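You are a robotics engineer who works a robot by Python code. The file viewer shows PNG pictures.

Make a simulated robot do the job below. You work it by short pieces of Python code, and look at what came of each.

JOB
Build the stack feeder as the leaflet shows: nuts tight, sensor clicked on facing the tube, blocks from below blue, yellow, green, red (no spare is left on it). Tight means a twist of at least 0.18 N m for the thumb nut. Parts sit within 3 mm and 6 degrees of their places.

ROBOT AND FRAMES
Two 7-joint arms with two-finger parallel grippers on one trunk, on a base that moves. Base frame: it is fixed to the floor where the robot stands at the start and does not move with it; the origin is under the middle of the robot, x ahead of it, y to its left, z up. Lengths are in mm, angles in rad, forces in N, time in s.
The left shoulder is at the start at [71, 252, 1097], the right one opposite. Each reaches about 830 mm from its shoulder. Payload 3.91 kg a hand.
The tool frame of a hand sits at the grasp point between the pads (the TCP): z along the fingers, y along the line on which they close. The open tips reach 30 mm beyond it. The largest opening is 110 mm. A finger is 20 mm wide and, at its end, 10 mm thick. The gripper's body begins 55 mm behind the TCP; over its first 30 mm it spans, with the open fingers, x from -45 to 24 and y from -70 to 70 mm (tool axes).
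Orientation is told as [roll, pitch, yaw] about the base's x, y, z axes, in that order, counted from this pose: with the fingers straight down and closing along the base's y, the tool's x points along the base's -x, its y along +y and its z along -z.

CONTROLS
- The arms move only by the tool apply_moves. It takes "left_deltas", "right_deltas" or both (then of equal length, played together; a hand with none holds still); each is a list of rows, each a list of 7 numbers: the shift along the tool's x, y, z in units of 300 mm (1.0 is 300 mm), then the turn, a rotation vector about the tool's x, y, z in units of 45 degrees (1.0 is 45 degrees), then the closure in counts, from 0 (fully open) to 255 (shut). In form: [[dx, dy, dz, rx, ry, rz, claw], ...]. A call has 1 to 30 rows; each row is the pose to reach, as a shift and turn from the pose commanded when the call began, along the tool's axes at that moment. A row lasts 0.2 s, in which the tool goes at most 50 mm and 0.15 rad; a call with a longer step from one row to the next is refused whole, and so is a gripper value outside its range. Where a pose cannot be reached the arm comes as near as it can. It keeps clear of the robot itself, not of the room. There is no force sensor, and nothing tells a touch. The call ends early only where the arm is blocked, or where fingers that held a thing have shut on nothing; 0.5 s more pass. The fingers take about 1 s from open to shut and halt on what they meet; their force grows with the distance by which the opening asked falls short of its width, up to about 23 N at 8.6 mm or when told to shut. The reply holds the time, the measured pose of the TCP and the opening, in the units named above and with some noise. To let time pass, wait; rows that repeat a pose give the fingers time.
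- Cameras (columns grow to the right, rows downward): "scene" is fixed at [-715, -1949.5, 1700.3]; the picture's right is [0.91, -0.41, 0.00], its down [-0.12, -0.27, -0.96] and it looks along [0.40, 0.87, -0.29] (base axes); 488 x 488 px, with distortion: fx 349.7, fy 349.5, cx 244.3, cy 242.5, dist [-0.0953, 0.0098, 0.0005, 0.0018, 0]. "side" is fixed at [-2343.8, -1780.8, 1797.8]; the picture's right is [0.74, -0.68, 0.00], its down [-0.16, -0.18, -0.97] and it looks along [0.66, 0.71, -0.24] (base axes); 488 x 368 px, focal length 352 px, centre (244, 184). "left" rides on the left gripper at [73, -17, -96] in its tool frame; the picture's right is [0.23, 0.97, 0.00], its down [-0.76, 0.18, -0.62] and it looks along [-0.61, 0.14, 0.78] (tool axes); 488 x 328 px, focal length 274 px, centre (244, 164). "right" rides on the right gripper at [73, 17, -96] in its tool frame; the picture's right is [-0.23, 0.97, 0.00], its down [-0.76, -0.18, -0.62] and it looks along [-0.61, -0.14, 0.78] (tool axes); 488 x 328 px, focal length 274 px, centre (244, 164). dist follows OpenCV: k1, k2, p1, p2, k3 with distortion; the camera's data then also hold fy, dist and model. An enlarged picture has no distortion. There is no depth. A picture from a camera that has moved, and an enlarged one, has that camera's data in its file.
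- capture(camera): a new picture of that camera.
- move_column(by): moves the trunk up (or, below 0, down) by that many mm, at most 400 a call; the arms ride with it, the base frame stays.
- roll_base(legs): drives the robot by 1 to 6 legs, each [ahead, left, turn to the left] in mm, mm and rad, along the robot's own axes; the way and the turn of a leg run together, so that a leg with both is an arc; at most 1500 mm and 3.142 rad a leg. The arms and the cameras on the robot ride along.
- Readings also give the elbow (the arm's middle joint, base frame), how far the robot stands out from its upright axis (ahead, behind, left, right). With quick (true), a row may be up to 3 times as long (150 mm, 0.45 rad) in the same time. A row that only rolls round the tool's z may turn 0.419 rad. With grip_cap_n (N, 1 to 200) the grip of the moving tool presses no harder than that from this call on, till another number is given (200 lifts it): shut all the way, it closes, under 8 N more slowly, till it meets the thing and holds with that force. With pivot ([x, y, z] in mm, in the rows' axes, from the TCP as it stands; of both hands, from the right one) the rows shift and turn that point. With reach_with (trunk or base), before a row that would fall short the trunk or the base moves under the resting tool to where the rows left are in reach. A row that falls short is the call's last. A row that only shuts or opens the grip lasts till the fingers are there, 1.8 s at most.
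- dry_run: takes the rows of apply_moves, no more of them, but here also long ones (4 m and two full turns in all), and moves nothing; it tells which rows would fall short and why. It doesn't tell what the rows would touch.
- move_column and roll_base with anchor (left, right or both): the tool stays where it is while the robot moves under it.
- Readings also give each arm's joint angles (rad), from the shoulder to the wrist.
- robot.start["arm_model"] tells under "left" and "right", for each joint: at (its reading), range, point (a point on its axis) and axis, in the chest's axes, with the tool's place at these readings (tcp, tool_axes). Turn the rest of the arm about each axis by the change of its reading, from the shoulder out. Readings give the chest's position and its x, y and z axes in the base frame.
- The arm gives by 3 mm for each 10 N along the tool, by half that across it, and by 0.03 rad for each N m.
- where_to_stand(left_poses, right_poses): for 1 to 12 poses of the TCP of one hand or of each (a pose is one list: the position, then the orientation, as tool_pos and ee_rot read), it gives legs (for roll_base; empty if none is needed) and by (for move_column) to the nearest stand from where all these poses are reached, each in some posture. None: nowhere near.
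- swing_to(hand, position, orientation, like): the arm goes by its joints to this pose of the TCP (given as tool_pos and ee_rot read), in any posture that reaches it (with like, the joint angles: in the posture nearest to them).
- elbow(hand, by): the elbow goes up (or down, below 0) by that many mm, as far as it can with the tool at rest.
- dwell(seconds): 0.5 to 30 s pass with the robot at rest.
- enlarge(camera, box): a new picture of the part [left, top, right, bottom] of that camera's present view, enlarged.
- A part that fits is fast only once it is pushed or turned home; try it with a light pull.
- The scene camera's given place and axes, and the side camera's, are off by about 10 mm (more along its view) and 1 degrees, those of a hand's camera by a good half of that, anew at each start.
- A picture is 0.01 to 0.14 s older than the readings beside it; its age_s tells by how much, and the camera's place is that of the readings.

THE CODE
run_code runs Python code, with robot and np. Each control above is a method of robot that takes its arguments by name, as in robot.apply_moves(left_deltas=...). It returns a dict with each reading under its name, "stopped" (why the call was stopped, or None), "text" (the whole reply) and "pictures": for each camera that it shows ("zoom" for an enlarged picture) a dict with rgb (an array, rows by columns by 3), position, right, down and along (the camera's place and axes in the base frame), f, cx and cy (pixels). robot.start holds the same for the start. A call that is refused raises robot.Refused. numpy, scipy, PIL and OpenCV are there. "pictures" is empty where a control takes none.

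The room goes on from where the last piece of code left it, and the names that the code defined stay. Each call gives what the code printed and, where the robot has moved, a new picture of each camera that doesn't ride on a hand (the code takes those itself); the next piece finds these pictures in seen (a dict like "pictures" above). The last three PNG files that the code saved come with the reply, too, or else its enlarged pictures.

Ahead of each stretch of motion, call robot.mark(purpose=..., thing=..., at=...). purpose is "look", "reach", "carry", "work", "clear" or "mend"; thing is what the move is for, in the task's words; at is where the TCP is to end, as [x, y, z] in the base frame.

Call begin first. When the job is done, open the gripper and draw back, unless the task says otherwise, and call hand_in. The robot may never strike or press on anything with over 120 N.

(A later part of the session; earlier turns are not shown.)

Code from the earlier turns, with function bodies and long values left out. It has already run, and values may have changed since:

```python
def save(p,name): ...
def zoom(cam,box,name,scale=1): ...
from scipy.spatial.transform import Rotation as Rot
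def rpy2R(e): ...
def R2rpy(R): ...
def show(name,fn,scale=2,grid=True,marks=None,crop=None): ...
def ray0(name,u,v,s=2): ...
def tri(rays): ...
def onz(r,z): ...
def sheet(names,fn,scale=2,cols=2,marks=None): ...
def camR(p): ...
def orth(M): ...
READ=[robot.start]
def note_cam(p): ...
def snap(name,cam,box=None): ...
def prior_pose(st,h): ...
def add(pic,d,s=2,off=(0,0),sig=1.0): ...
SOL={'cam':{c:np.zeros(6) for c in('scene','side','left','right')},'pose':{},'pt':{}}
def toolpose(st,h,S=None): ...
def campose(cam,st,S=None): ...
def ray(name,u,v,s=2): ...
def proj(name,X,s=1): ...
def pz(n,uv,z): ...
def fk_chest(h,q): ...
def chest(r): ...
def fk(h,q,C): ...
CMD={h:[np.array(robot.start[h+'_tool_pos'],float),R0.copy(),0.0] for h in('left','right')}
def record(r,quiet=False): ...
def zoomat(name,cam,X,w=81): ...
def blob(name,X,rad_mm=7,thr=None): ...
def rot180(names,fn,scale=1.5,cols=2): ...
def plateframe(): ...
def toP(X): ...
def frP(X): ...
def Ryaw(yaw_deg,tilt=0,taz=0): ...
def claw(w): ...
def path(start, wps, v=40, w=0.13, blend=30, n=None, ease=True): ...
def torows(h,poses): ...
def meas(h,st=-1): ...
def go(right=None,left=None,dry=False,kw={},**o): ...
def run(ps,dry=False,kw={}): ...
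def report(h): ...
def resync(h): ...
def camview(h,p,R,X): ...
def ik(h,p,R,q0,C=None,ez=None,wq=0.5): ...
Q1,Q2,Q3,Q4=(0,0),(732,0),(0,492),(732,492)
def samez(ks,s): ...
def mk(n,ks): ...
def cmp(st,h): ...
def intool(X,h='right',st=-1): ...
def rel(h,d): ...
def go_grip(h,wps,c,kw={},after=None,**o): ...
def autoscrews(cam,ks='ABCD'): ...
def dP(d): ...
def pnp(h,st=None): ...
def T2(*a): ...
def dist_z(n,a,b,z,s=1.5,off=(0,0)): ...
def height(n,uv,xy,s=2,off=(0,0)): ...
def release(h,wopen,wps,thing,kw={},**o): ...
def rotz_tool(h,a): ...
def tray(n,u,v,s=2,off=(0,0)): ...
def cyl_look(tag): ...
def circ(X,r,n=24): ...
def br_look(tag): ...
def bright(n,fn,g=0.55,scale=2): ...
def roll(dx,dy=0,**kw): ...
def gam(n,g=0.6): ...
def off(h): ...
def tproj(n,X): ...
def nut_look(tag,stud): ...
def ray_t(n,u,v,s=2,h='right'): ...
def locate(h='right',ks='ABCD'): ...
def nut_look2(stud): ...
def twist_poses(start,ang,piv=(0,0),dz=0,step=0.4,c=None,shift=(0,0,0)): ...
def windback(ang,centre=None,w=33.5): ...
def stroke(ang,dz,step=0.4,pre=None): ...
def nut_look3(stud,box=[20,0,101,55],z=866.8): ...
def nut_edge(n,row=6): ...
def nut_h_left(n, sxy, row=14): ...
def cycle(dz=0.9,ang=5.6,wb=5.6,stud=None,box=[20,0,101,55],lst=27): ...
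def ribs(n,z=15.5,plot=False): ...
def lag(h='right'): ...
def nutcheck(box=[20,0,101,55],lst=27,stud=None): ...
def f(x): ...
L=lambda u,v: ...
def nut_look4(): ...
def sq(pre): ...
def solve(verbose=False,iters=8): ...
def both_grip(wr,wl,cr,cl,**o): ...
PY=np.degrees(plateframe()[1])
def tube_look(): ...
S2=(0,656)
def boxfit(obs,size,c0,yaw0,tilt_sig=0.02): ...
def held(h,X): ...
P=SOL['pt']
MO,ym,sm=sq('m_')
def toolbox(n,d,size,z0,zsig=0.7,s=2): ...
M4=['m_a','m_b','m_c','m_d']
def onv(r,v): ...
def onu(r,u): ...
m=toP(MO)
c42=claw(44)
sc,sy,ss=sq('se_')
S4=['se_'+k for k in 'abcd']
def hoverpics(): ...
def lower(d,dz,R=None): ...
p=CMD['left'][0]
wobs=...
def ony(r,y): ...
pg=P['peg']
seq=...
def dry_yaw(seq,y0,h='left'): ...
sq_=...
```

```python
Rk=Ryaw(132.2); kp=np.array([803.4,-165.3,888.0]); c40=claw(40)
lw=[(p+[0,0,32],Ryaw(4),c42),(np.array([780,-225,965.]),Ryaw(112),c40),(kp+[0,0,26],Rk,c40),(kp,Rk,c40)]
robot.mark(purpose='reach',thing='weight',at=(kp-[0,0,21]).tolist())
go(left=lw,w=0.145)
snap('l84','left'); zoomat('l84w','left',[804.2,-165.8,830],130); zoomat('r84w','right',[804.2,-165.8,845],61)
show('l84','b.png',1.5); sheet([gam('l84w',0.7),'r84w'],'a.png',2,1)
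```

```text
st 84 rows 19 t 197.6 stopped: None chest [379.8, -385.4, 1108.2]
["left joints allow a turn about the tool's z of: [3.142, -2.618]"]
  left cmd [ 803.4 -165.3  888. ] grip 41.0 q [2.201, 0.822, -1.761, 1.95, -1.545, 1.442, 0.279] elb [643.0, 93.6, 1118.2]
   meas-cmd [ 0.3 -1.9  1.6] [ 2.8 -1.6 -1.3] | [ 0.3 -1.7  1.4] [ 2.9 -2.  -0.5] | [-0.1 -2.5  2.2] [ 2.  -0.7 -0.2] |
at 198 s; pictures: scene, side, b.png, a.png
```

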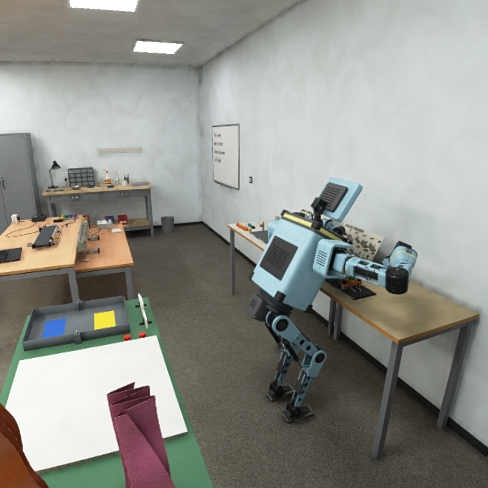

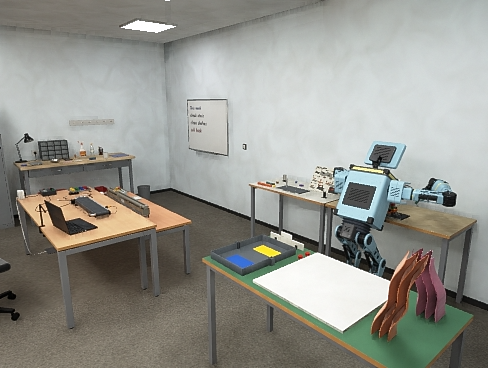

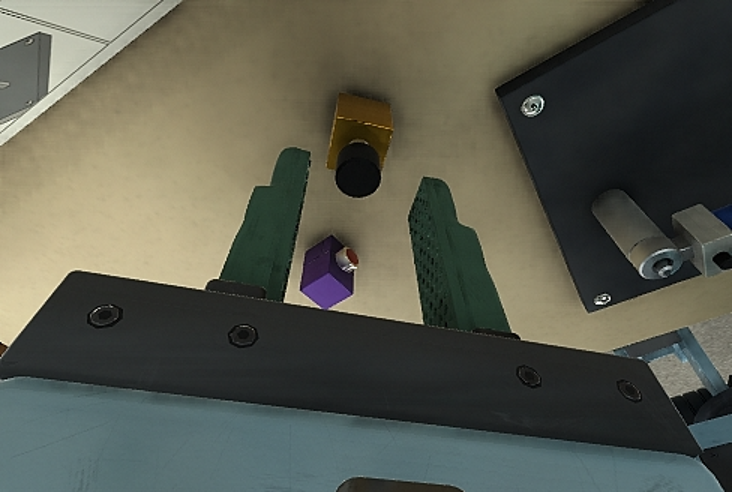

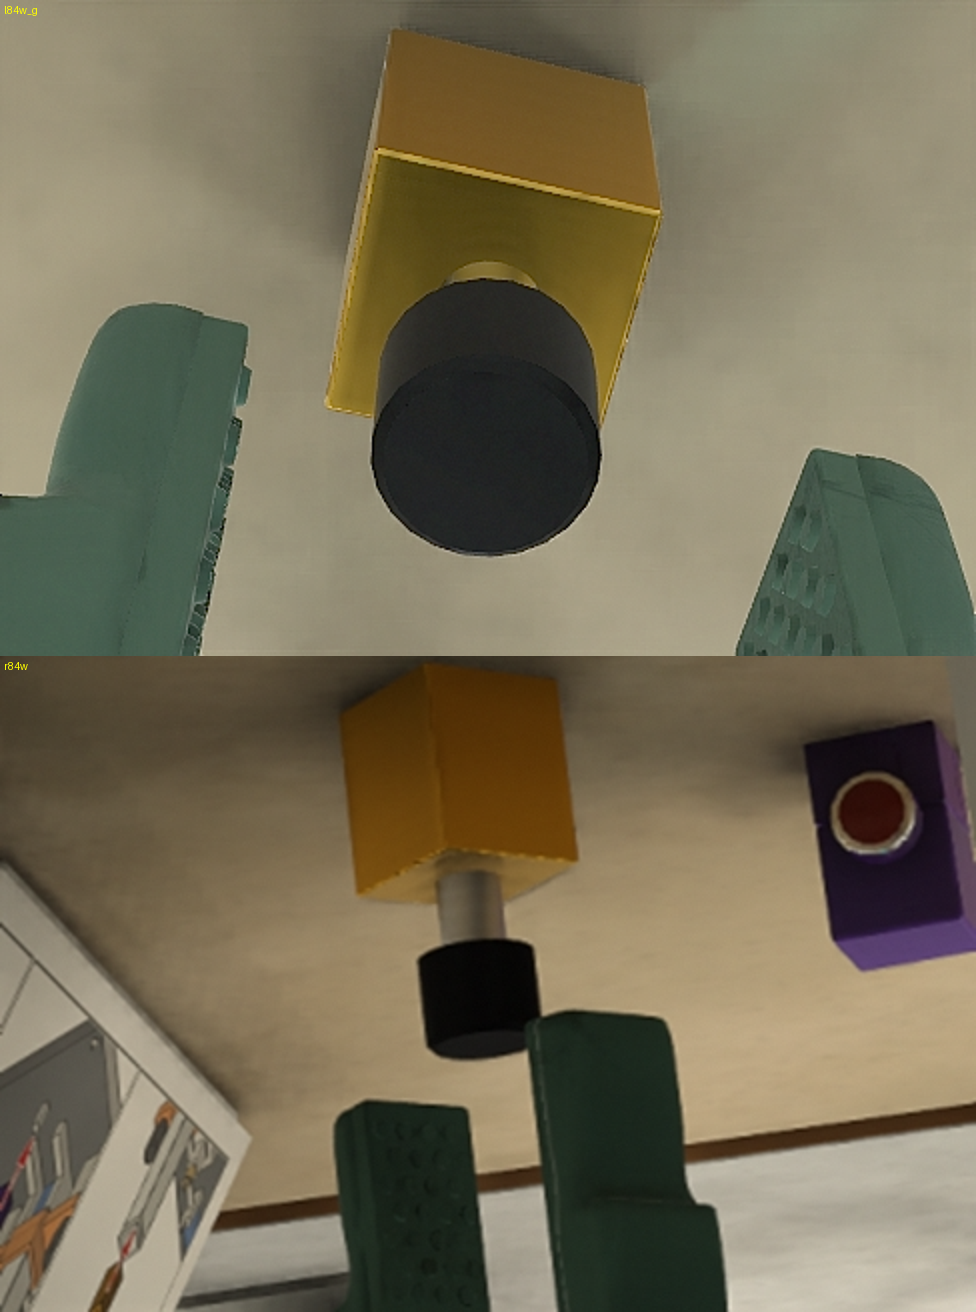

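```python
WS=np.array([24.4,24.4,30])
W0=toolbox('l84w',{(1,-1,-1):(376,149),(1,1,-1):(662,212),(-1,-1,-1):(326,408),(1,1,1):(646,87),(1,-1,1):(393,27)},WS,74.3)
print(tproj('l84w',W0+[0,0,-39.5])*2)
o,d=tray('l84w',486,456); 
for z in (34,35,36): print(o+d*(z-o[2])/d[2])
zoomat('l84s','left',sc-[0,0,12],81); show(gam('l84s',0.7),'a.png',2,marks=mk('l84s',S4))
```

```text
toolbox rms 0.53 [ 0.98 -1.59 74.13] [-6.7 -2.3 -6.6]
[488.64 454.1 ]
[ 1.12 -1.83 34.  ]
[ 0.57 -1.7  35.  ]
[ 0.01 -1.58 36.  ]
at 198 s; pictures: a.png
```

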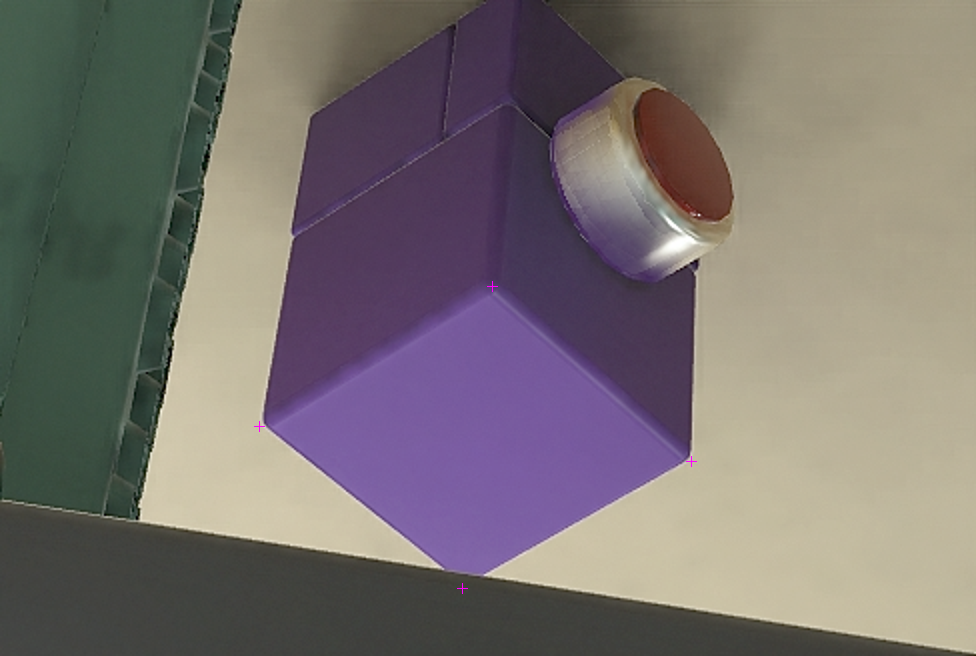

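```python
g=rel('left',[0.8,-1.6,20.3])
go_grip('left',[(g,Rk,c40)],255,v=14)
snap('l85h','left',[180,75,310,162]); zoomat('r85w','right',[804.2,-165.8,835],61)
sheet([gam('l85h',0.7),'r85w'],'a.png',2,1)
```

```text
st 85 rows 5 t 199.0 stopped: None chest [379.4, -385.0, 1106.8]
["left joints allow a turn about the tool's z of: [3.142, -2.618]"]
  left cmd [ 805.12 -164.82  867.7 ] grip 17.6 q [2.162, 0.817, -1.775, 1.934, -1.581, 1.412, 0.271] elb [644.5, 91.6, 1109.2]
   meas-cmd [ 1.7 -0.4  1.9] [ 2.8 -1.6 -2.3] | [ 1.5 -0.9  2.5] [ 2.2 -0.3 -2. ] | [ 0.1 -1.5  0.8] [ 1.5  1.1 -1.8] |
at 199 s; pictures: scene, side, a.png
```

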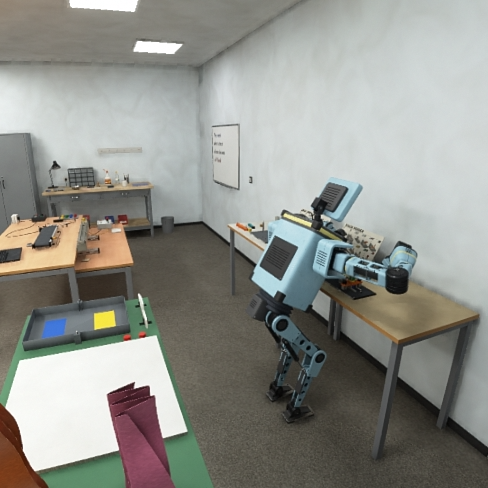

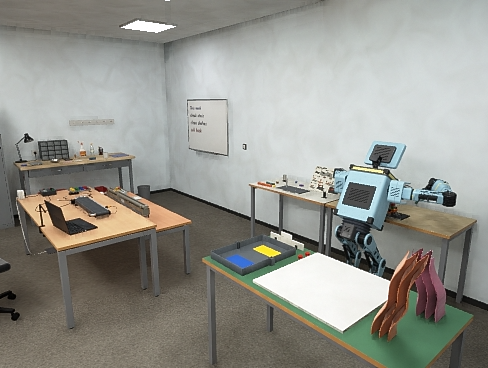

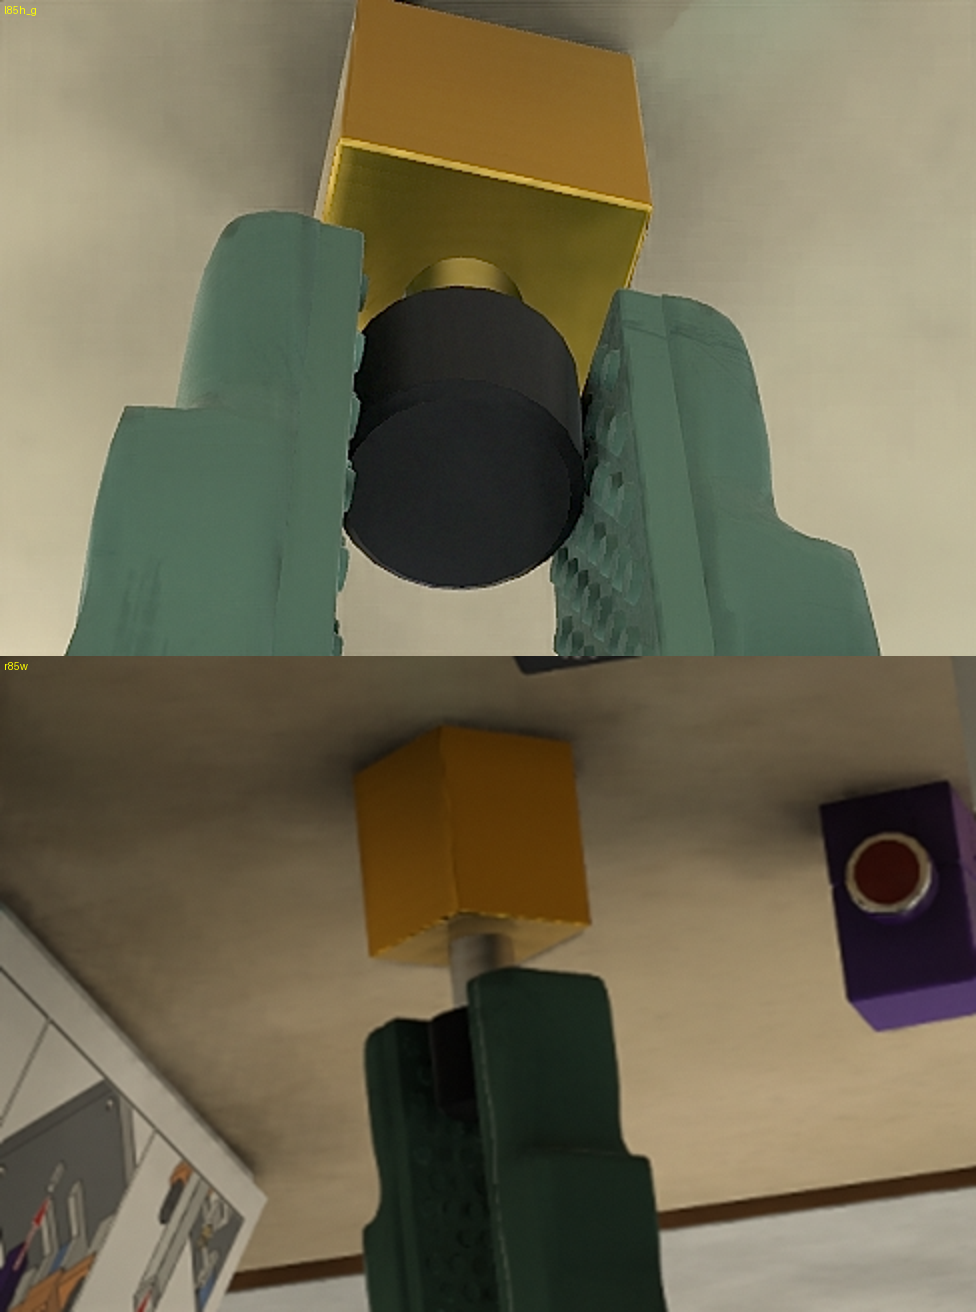

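```python
WL=toolbox('l85h',{(1,-1,-1):(338,140),(1,1,-1):(653,208),(1,1,1):(633,56)},WS,54.0)
Rk2=Ryaw(PY+180)
hov=MO+np.array([0,0,3.5+15])-Rk2@WL+np.array([-1.0,0.3,0])
lw=[(CMD['left'][0]+[0,0,105],CMD['left'][1],255),(np.array([745,-310,1030.]),Ryaw(157),255),(hov+[6,18,22],Rk2,255),(hov,Rk2,255)]
for a in path(CMD['left'],lw,v=32): print((a[0]-[0,0,69]).round())
robot.mark(purpose='carry',thing='weight',at=(hov-[0,0,37.5]).tolist())
go(left=lw,v=32)
st=len(READ)-1
locate('right'); locate('left','ABCD')
a,b=f'r{st}m',f'l{st}m'
zoomat(a,'right',MO+[0,0,15],71); zoomat(b,'left',MO+[3,0,0],100)
sheet([a,b],'a.png',2,1,marks={n:mk(n,M4) for n in [a,b]})
print([(np.array(mk(n,M4))*2).round().tolist() for n in [a,b]])
print(toP(held('left',WL+[0,0,15]))-m)
```

```text
toolbox rms 0.77 [ 0.23  0.32 53.84] [-15.    0.1  -6.6]
[ 805. -165.  811.]
[ 805. -165.  835.]
[ 805. -165.  865.]
[ 803. -169.  894.]
[ 795. -189.  913.]
[ 784. -215.  924.]
[ 774. -241.  934.]
[ 763. -267.  944.]
[ 752. -293.  954.]
[ 741. -320.  961.]
[ 729. -348.  964.]
[ 718. -375.  966.]
[ 706. -403.  969.]
[ 695. -430.  969.]
[ 687. -450.  959.]
[ 685. -457.  949.]
st 86 rows 16 t 202.6 stopped: None chest [379.6, -384.9, 1106.8]
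["left joints allow a turn about the tool's z of: [4.712, -1.571]"]
  left cmd [ 684.96 -457.25 1018.47] grip 17.5 q [2.519, 0.024, -1.621, 1.775, -1.161, 1.454, 1.667] elb [701.2, -153.1, 1233.1]
   meas-cmd [ 0.7 -1.6  0.9] [ 1.  -0.   5.9] | [ 1.9 -0.4  2.1] [3.8 0.7 4.5] | [ 0.2 -2.6  0.1] [ 2.  -1.9  3.1] |
right [('C', True, 1.02, array([-0.2, -4.7])), ('D', True, 1.06, array([-0.9, -4.8]))]
pnp right 2 rms 0.13 [ 0.05  0.44  0.57  0.29 -0.16  0.13]
86 right vision [ 711.26 -679.96  985.56] others-vision [ 1.5 -0.8 -0.2] [-1.3 -1.   0.7] | [-1.6 -0.  -1. ] [ 0.7  1.3 -0.9] | [-0.  -0.5 -1.1] [-1.6  0.6 -1.4] | [ 0.7 -0.  -0.6] [ 3.5  3.2 -5.5] |
left [('A', True, 1.06, array([-4.4, -6.3])), ('C', True, 1.03, array([ 3.2, -3.4]))]
pnp left 2 rms 0.21 [-1.22  0.07 -0.7  -0.08  0.38  0.26]
86 left vision [ 685.08 -458.2  1019.3 ] others-vision [ 0.6 -0.7  0.1] [-1.3 -0.8  0.4] | [1.8 0.6 1.3] [ 1.5 -0.  -0.9] | [ 0.1 -1.6 -0.7] [-0.3 -2.7 -2.4] | [-0.1  0.9 -0.8] [-2.3 -0.7 -5.5] |
[[[658.0, 91.0], [646.0, 183.0], [274.0, 235.0], [249.0, 149.0]], [[650.0, 634.0], [195.0, 535.0], [286.0, 65.0], [793.0, 191.0]]]
[-0.9  -0.53  4.32]
at 203 s; pictures: scene, side, a.png
```

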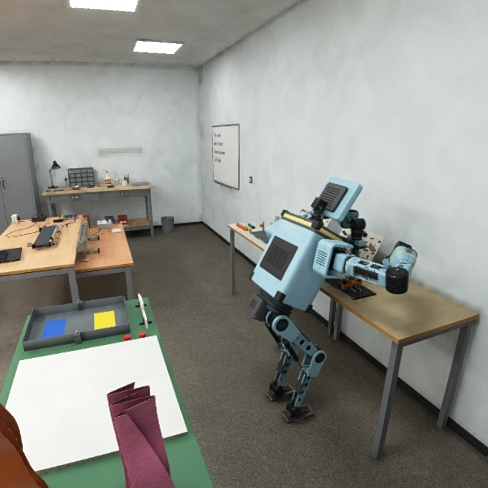

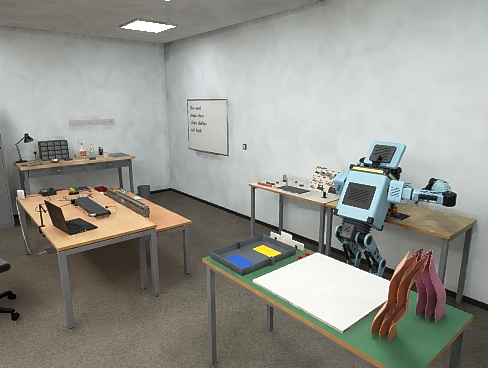

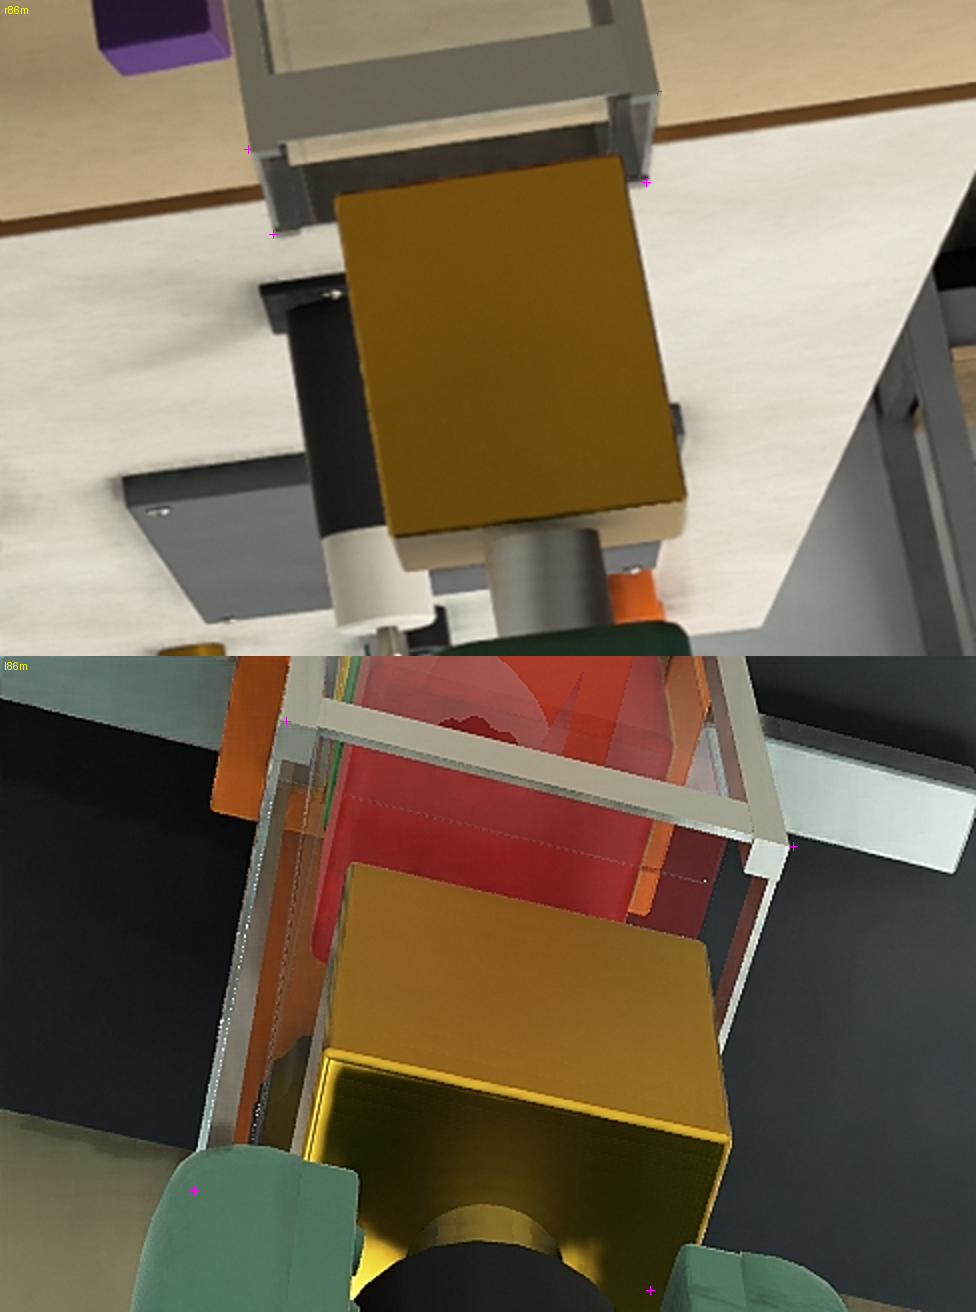

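```python
add('r86m',{'m_a':(659,91),'m_b':(648,181),'m_c':(276,235),'m_d':(251,150)},2,Q1,1.0)
add('l86m',{'m_c':(282,721),'m_d':(789,846)},2,S2,1.0)
pnp('right'); pnp('left')
ob=[('r86m',2,np.array(Q1),{(1,-1,-1):(334,196),(-1,-1,-1):(621,155),(1,-1,1):(391,539),(-1,-1,1):(687,497)}),
    ('l86m',2,np.array(S2),{(1,1,-1):(350,863),(1,-1,-1):(706,941),(1,1,1):(324,1050),(1,-1,1):(733,1141)})]
c,rv=boxfit(ob,WS,MO+[0,0,19],PY,tilt_sig=0.05)
print(toP(c)-m, 'bottom',toP(c+Rot.from_rotvec(rv).apply([0,0,-15]))-m, intool(c,'left'))
zoomat('l86p','left',pg,61); zoomat('r86p','right',pg,61)
pc=[pg+dP([sx*4,sy*4,0]) for sx,sy in((-1,-1),(-1,1),(1,1),(1,-1))]
sheet(['l86p','r86p'],'a.png',2,1,marks={n:mk(n,pc) for n in ['l86p','r86p']})
```

```text
pnp right 6 rms 0.34 [ 0.14  0.38  0.54  0.43  0.38 -0.25]
pnp left 4 rms 0.3 [-1.19 -0.25 -0.68  0.6   0.47 -0.14]
boxfit rms 1.43 rot [-11.5   2.7  10.4]
[-1.21 -0.91 18.72] bottom [-1.24 -1.08  3.73] [-0.13  0.4  54.46]
at 203 s; pictures: a.png
```

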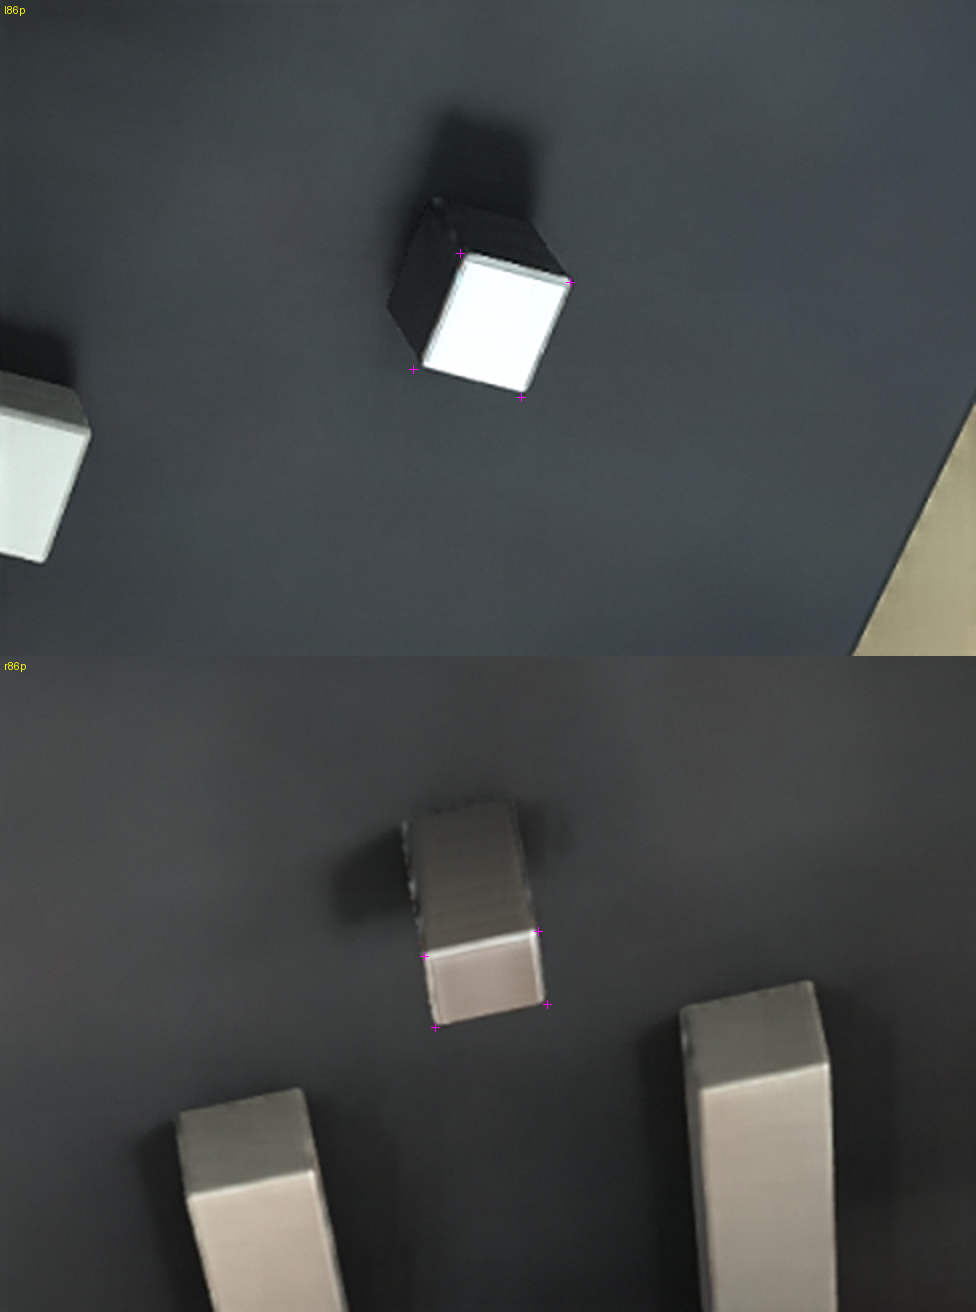

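```python
add('l86p',{'pk_a':(526,395),'pk_b':(419,366),'pk_c':(466,251),'pk_d':(574,280)},2,Q1,1.0)
add('r86p',{'pk_a':(537,930),'pk_b':(546,1002),'pk_c':(435,1026),'pk_d':(425,954)},2,S2,1.0)
p=CMD['left'][0]; d=dP([1.25,1.0,0]); Rk2=Ryaw(PY+179.5)
run({'left':[(p+d+[0,0,-z],Rk2,255) for z in (0.8,2.5,6,10)]})
zoomat('r87m','right',MO+[0,0,-8],110); zoomat('l87m','left',MO+[3,0,0],100)
sheet(['r87m','l87m'],'a.png',1.5,2,marks={'r87m':mk('r87m',[frP([m[0]+sx*12.3,m[1]-12.3,912]) for sx in (-1,1)])})
```

```text
st 87 rows 4 t 203.7 stopped: None chest [379.5, -384.9, 1106.8]
["left joints allow a turn about the tool's z of: [4.712, -1.571]"]
  left cmd [ 686.25 -456.31 1008.47] grip 17.5 q [2.501, 0.031, -1.637, 1.787, -1.182, 1.44, 1.66] elb [704.0, -150.5, 1229.3]
   meas-cmd [ 1.  -0.3  0.2] [ 0.9 -1.1  3.6] | [ 0.7 -0.7  1.3] [2.9 2.7 3.9] | [ 1.5 -0.8 -0.5] [ 1.7 -1.4  4. ] |
at 204 s; pictures: scene, side, a.png
```

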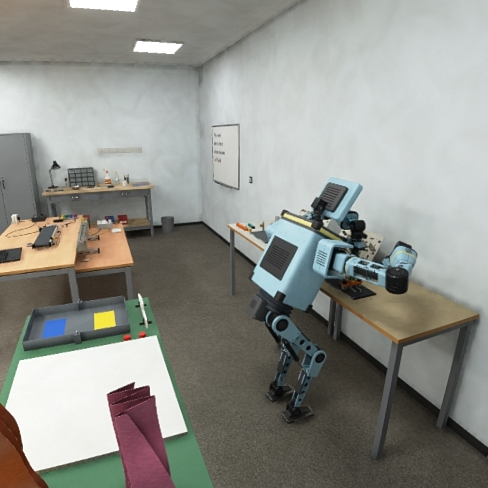

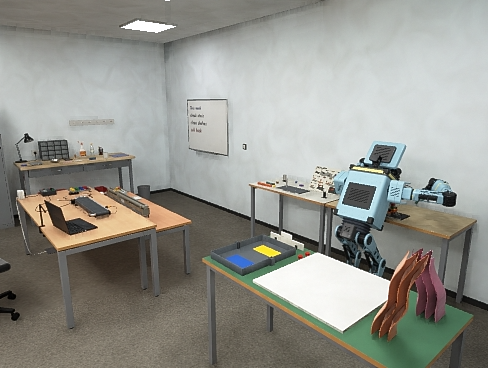

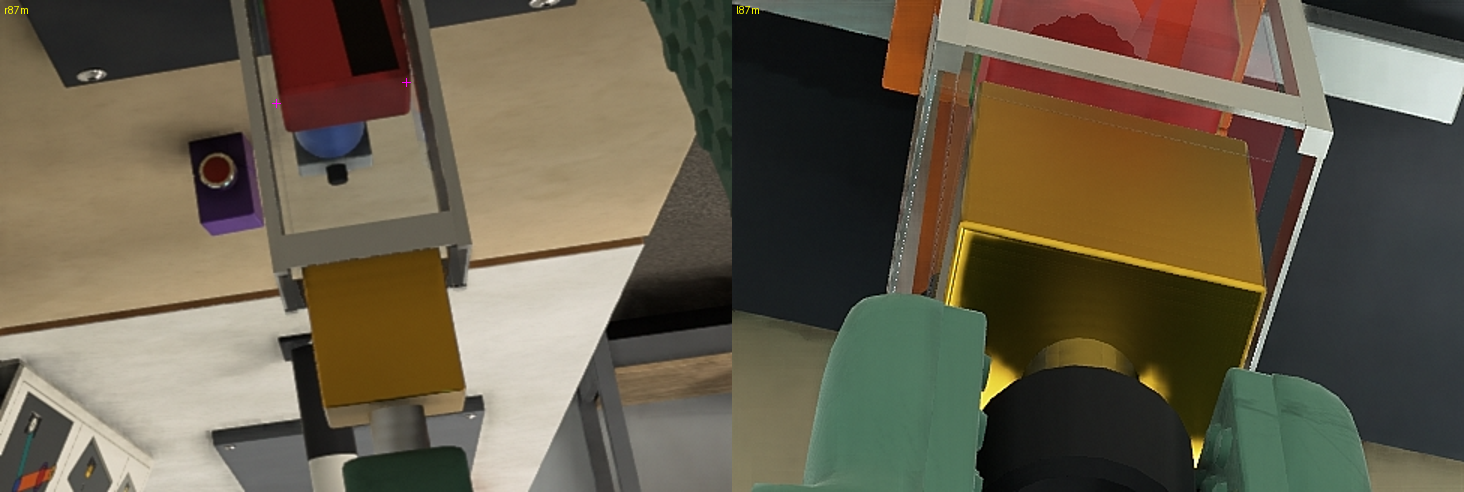

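```python
p=CMD['left'][0]
go(left=[(p+[0,0,-28.0],Rk2,255)],v=10)
zoomat('r88m','right',MO+[0,0,-15],110); zoomat('l88m','left',MO+[3,0,0],120)
sheet(['r88m','l88m'],'a.png',1.5,2)
# plan the sensor trip
p=CMD['left'][0]
head=[(p+[0,0,40],180),([715,-280,1000],225),([745.2,-102.4,900],273.7),([745.2,-102.4,838],273.7),([745.2,-102.4,950],270),([730,-220,1020],215)]
for tail in ([([715,-350,1028],150),([695,-470,1028],100),([685,-520,1010],87.4),([pg[0],pg[1],960],87.4),([pg[0],pg[1],900],87.4),([pg[0],pg[1],845],87.4)],):
    dry_yaw(head+tail,PY+179.5)
print({k:v for k,v in READ[-1].items() if 'elbow' in k})
am=robot.start['arm_model']['left']; print(am)
```

```text
st 88 rows 5 t 205.0 stopped: None chest [379.5, -384.9, 1106.8]
["left joints allow a turn about the tool's z of: [4.712, -1.571]"]
  left cmd [ 686.25 -456.31  980.47] grip 17.5 q [2.463, 0.023, -1.679, 1.81, -1.229, 1.398, 1.681] elb [708.3, -151.9, 1213.2]
   meas-cmd [ 0.5 -0.3  0.8] [ 0.9 -1.1  3.6] | [ 0.  -0.6  0.6] [2.7 0.5 4.4] | [ 0.8 -0.9 -0.2] [3.6 0.3 5.1] |
every row is in reach
{'left_elbow': [708.3, -151.9, 1213.2], 'right_elbow': [468.6, -961.1, 1095.7]}
{'at': [2.26072, 0.23073, -1.30795, 1.56626, -1.4022, 1.8689, -1.75859], 'range': [[-1.15192, 2.96706], [-0.40143, 2.56563], [-2.56563, 2.56563], [0.03491, 2.51327], [-2.86234, 2.86234], [-2.00713, 2.00713], [-3.00197, 3.00197]], 'point': [[20.0, 182.0, 0.0], [20.0, 252.0, 0.0], [95.0, 274.8, 61.9], [270.0, 299.9, 216.4], [293.4, 214.6, 268.8], [295.2, 18.5, 340.6], [322.6, 18.5, 293.0]], 'axis': [[0.0, -1.0, 0.0], [-0.6365, 0.0, 0.7713], [-0.7508, -0.2288, -0.6196], [0.6605, -0.2529, -0.707], [-0.0085, 0.939, -0.3438], [0.851, 0.1874, 0.4907], [-0.4995, -0.0001, 0.8663]], 'slides': [False, False, False, False, False, False, False], 'tcp':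 [390.1, 18.5, 176.0], 'tool_axes': [[-0.8663, -0.0006, -0.4995], [-0.0006, 1.0, -0.0002], [0.4995, 0.0001, -0.8663]]}
at 205 s; pictures: scene, side, a.png
```

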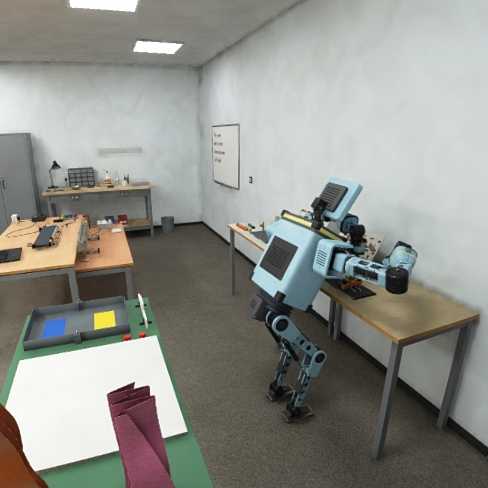

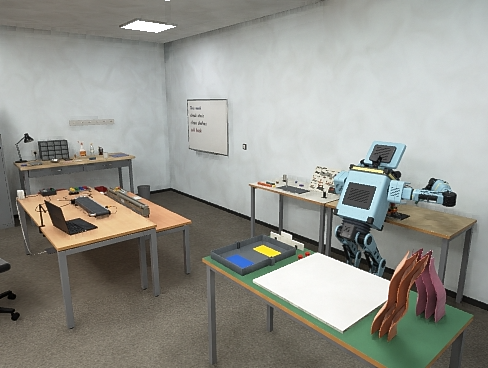

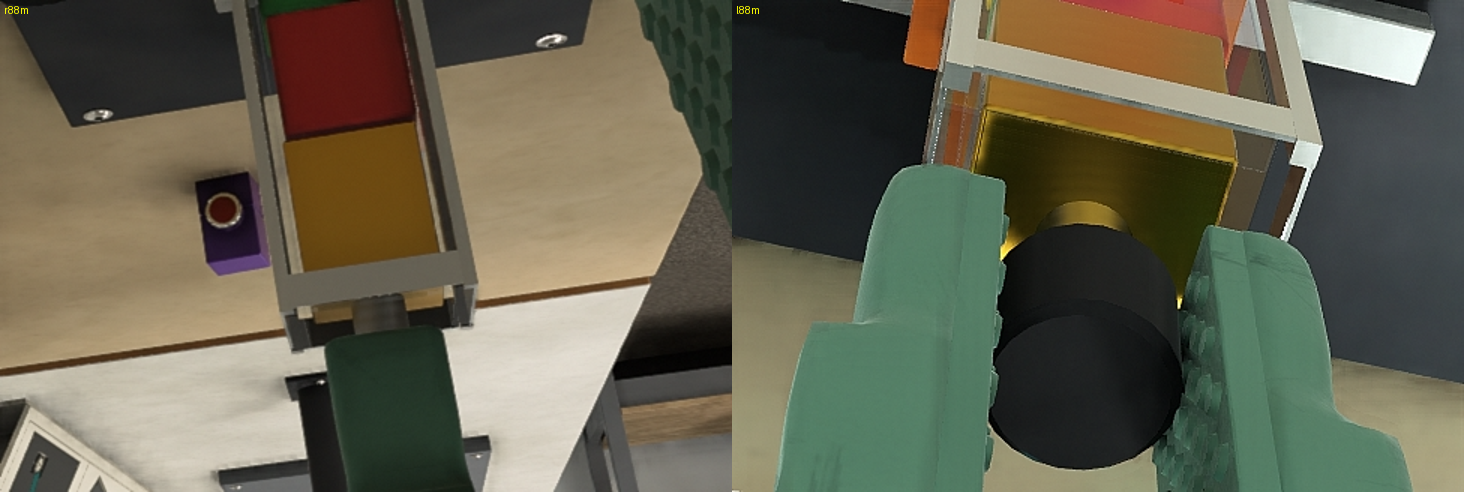

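```python
p=CMD['left'][0]
robot.mark(purpose='clear',thing='weight',at=p.tolist())
run({'left':[(p,Rk2,c42)]})
Rs=Ryaw(273.7); sp=np.array([744.6,-102.0,866.0])
lw=[(p+[0,0,48],Ryaw(PY+182),c42),(np.array([735,-165,955.]),Ryaw(258),c42),(sp+[0,0,28],Rs,c42),(sp,Rs,c42)]
for a in path(CMD['left'],lw,w=0.145,blend=22)[:5]: print(a[0])
robot.mark(purpose='reach',thing='sensor',at=(sp-[0,0,27]).tolist())
go(left=lw,w=0.145,blend=22)
st=len(READ)-1; print(st)
snap('l90','left'); zoomat('l90s','left',sc-[0,0,12],110); zoomat('r90m','right',frP([0,0,900]),170)
sheet(['l90','r90m'],'b.png',1.5); show(gam('l90s',0.7),'a.png',2,marks=mk('l90s',S4))
```

```text
st 89 rows 1 t 205.8 stopped: None chest [379.4, -384.9, 1106.8]
["left joints allow a turn about the tool's z of: [4.712, -1.571]"]
  left cmd [ 686.25 -456.31  980.47] grip 44.3 q [2.463, 0.023, -1.677, 1.81, -1.229, 1.398, 1.681] elb [708.3, -151.9, 1213.2]
   meas-cmd [ 0.5 -0.3  0.9] [ 0.9 -1.1  3.6] | [ 0.  -0.6  0.7] [2.8 0.5 4.4] | [ 0.5 -1.3  0.5] [1.7 0.1 4.3] |
[ 686.25 -456.31  996.24]
[ 687.6  -448.25 1023.29]
[ 692.58 -418.51 1018.94]
[ 697.66 -388.16 1011.28]
[ 702.74 -357.81 1003.63]
st 90 rows 15 t 209.2 stopped: None chest [379.5, -384.9, 1106.7]
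["left joints allow a turn about the tool's z of: [5.585, -0.175]"]
  left cmd [ 744.6 -102.   866. ] grip 44.3 q [2.487, 1.018, -2.18, 2.166, -1.546, 1.236, 2.712] elb [582.3, 136.1, 1153.4]
   meas-cmd [ 0.7 -1.3  0.7] [-1.1  0.9  1.2] | [-0.3 -0.2 -0.6] [-5.7  3.6  1.4] | [ 0.3 -0.8 -0.4] [-1.1  2.5  1.8] |
90
at 209 s; pictures: scene, side, b.png, a.png
```

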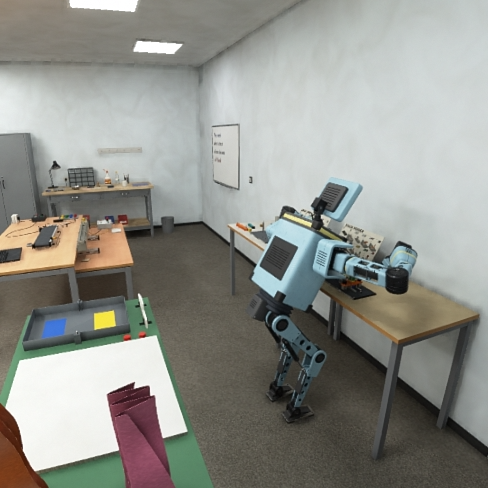

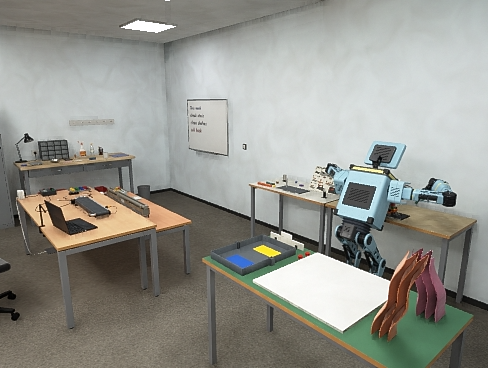

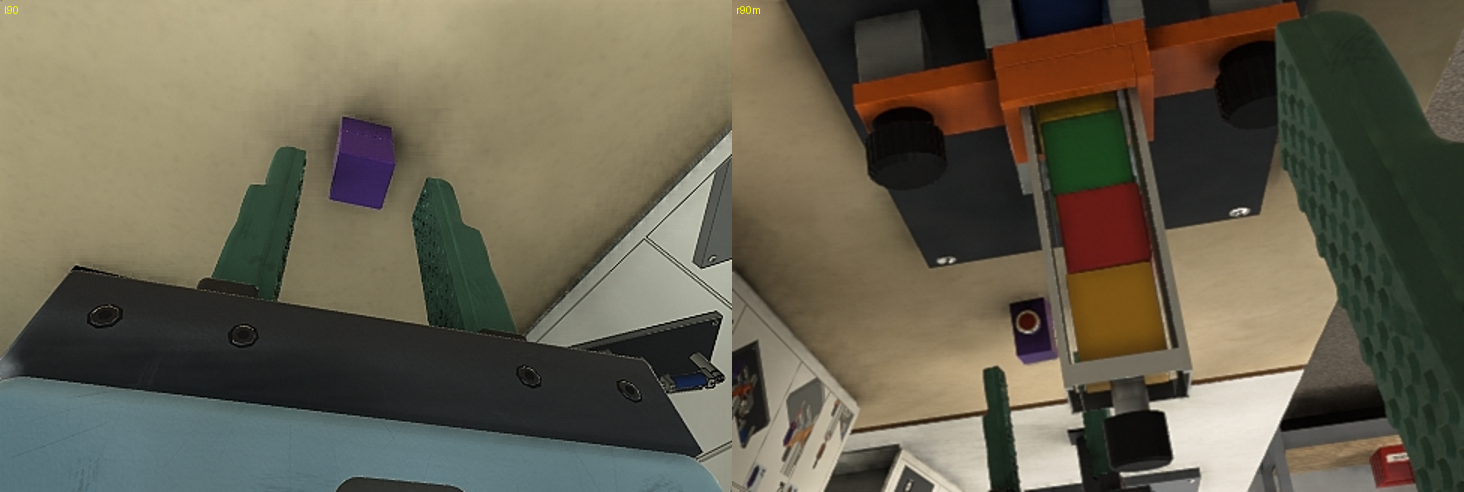

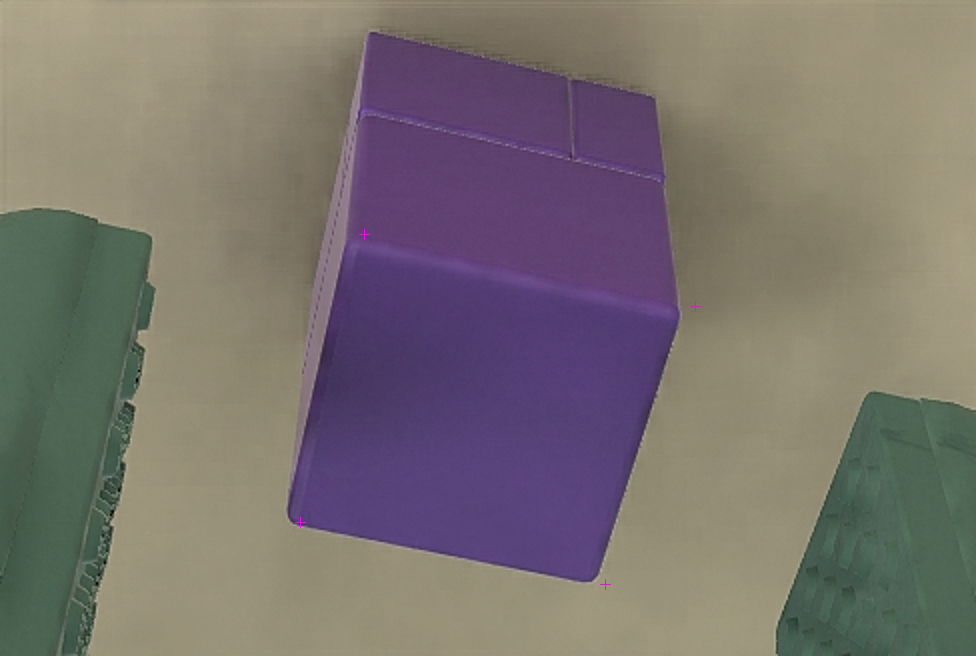

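```python
add('l90s',{'se_b':(349,237),'se_c':(681,311),'se_d':(596,584),'se_a':(288,522),'sb_b':(369,30),'sb_c':(657,97)},2,Q1,1.5)
add('l84s',{'se_d':(493,289),'se_c':(262,424),'se_a':(692,457),'sb_c':(311,116)},2,Q1,1.5)
add('l73s',{'sb_a':(394,30),'sb_b':(699,66)},2,Q1,1.5)
solve(); P=SOL['pt']
print(sq('se_'),sq('pk_'),P['peg'],[P[k] for k in('sb_b','sb_c')],plateframe())
SS=np.array([21.6,21.6,33.3])
S0=toolbox('l90s',{(1,-1,-1):(349,237),(1,1,-1):(681,311),(-1,1,-1):(596,584),(-1,-1,-1):(288,522),(1,-1,1):(369,30),(1,1,1):(657,97)},SS,49.6)
print(toolpose(90,'left')[0],intool(sq('se_')[0],'left'))
```

```text
rms 0.55 big: [('rfR', ('T', 'right', -10, 55, 30), [-0.3, -3.9]), ('R21', 'peg', [-0.0, 2.9]), ('R48', 'ppin', [1.2, 3.4])]
(array([ 745.19, -102.49,  832.93]), np.float64(3.7855459972378203), np.float64(21.600644409355176)) (array([ 683.09, -543.75,  823.39]), np.float64(-2.7925862207720336), np.float64(7.926530440336114)) [ 683.02 -543.57  823.44] [array([733.65, -92.44, 799.47]), array([755.52, -91.06, 799.25])] (array([ 686.98, -458.8 ,    0.  ]), np.float64(-0.045259226401269365))
toolbox rms 0.45 [ 0.3  -0.18 49.63] [-5.2  4.2 -2.4]
[ 745.49 -102.43  866.18] [ 0.08 -0.23 33.25]
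at 209 s; pictures: none, as the robot has not moved
```

```python
g=rel('left',[0.2,-0.2,25.5])
go_grip('left',[(g,Rs,c42)],255,v=16)
snap('l91h','left',[175,92,315,186]); show(gam('l91h',0.7),'a.png',2)
print(toolpose(91,'left')[0])
```

```text
st 91 rows 5 t 211.0 stopped: None chest [378.5, -384.2, 1108.7]
["left joints allow a turn about the tool's z of: [5.585, -0.175]"]
  left cmd [ 744.39 -101.81  840.5 ] grip 21.3 q [2.356, 1.025, -2.117, 2.149, -1.627, 1.23, 2.726] elb [588.9, 137.7, 1136.4]
   meas-cmd [ 1.  -0.6  1.2] [-1.1  0.9  0.2] | [ 1.4 -0.4  1.3] [-4.2  0.8  2.2] | [ 0.1 -0.8  0.1] [-1.5  1.8  0.9] |
[ 745.58 -102.3   841.74]
at 211 s; pictures: scene, side, a.png
```

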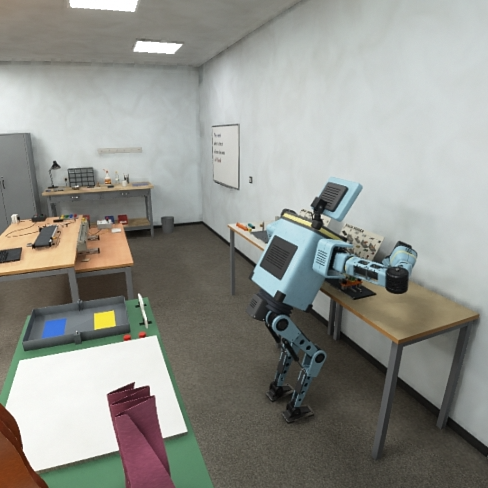

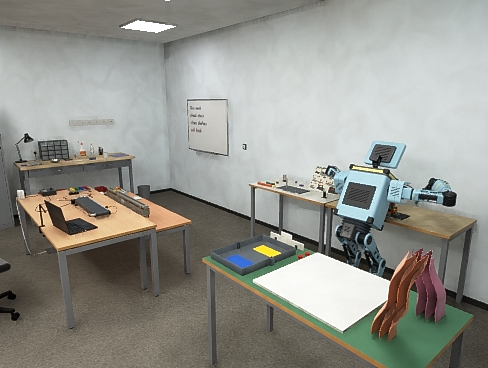

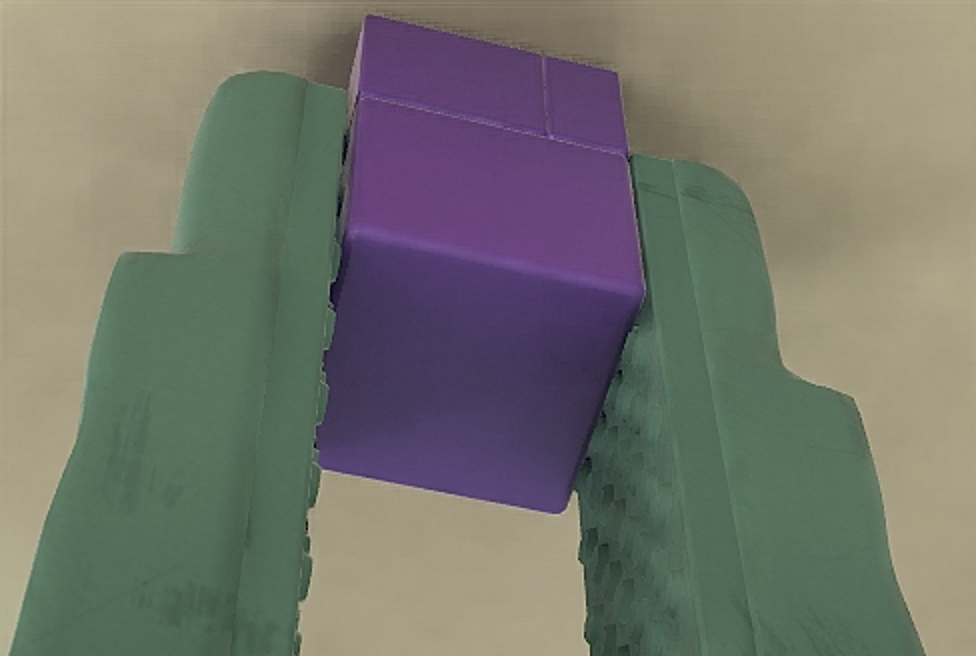

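```python
SL=toolbox('l91h',{(1,-1,-1):(345,228),(1,1,-1):(644,293),(-1,1,-1):(565,517),(1,-1,1):(366,13),(1,1,1):(619,72)},SS,25.2)
pg=(sq('pk_')[0]+P['peg'])/2; PYk=-2.65
Rp=Ryaw(PYk+90)
hov=pg+np.array([0,0,21+16.65])-Rp@SL+np.array([-0.5,0.3,0]); print(hov)
p=CMD['left'][0]
lw=[(p+[0,0,70],Ryaw(262),255),(np.array([722,-320,1027.]),Ryaw(182),255),(np.array([690,-522,1030.]),Ryaw(118),255),(np.array([hov[0],hov[1],935.]),Rp,255),(hov,Rp,255)]
ps=path(CMD['left'],lw,w=0.147)
for a in ps: print((a[0]-[0,0,42]).round(),round(np.degrees(np.arctan2(-a[1][1,0],-a[1][0,0]))%360))
dry_yaw([(a[0],np.degrees(np.arctan2(-a[1][1,0],-a[1][0,0]))%360) for a in ps],273.7)
```

```text
toolbox rms 0.6 [ 0.04  0.01 24.94] [-4.6 15.7  2.6]
[ 682.57 -543.32  886.  ]
[ 744. -102.  814.] 271
[ 744. -102.  846.] 266
[ 743. -116.  874.] 257
[ 741. -138.  888.] 249
[ 738. -161.  900.] 240
[ 736. -184.  912.] 232
[ 734. -207.  925.] 224
[ 731. -230.  937.] 215
[ 729. -253.  949.] 207
[ 727. -276.  961.] 198
[ 724. -298.  973.] 190
[ 721. -323.  982.] 181
[ 718. -348.  985.] 173
[ 713. -375.  986.] 165
[ 709. -401.  986.] 156
[ 705. -428.  987.] 148
[ 701. -454.  987.] 139
[ 697. -481.  987.] 131
[ 692. -506.  986.] 123
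[ 689. -523.  974.] 114
[ 687. -530.  950.] 106
[ 685. -536.  924.] 97
[ 683. -542.  892.] 89
[ 683. -543.  860.] 87
[ 683. -543.  844.] 87
every row is in reach
at 211 s; pictures: scene, side
```

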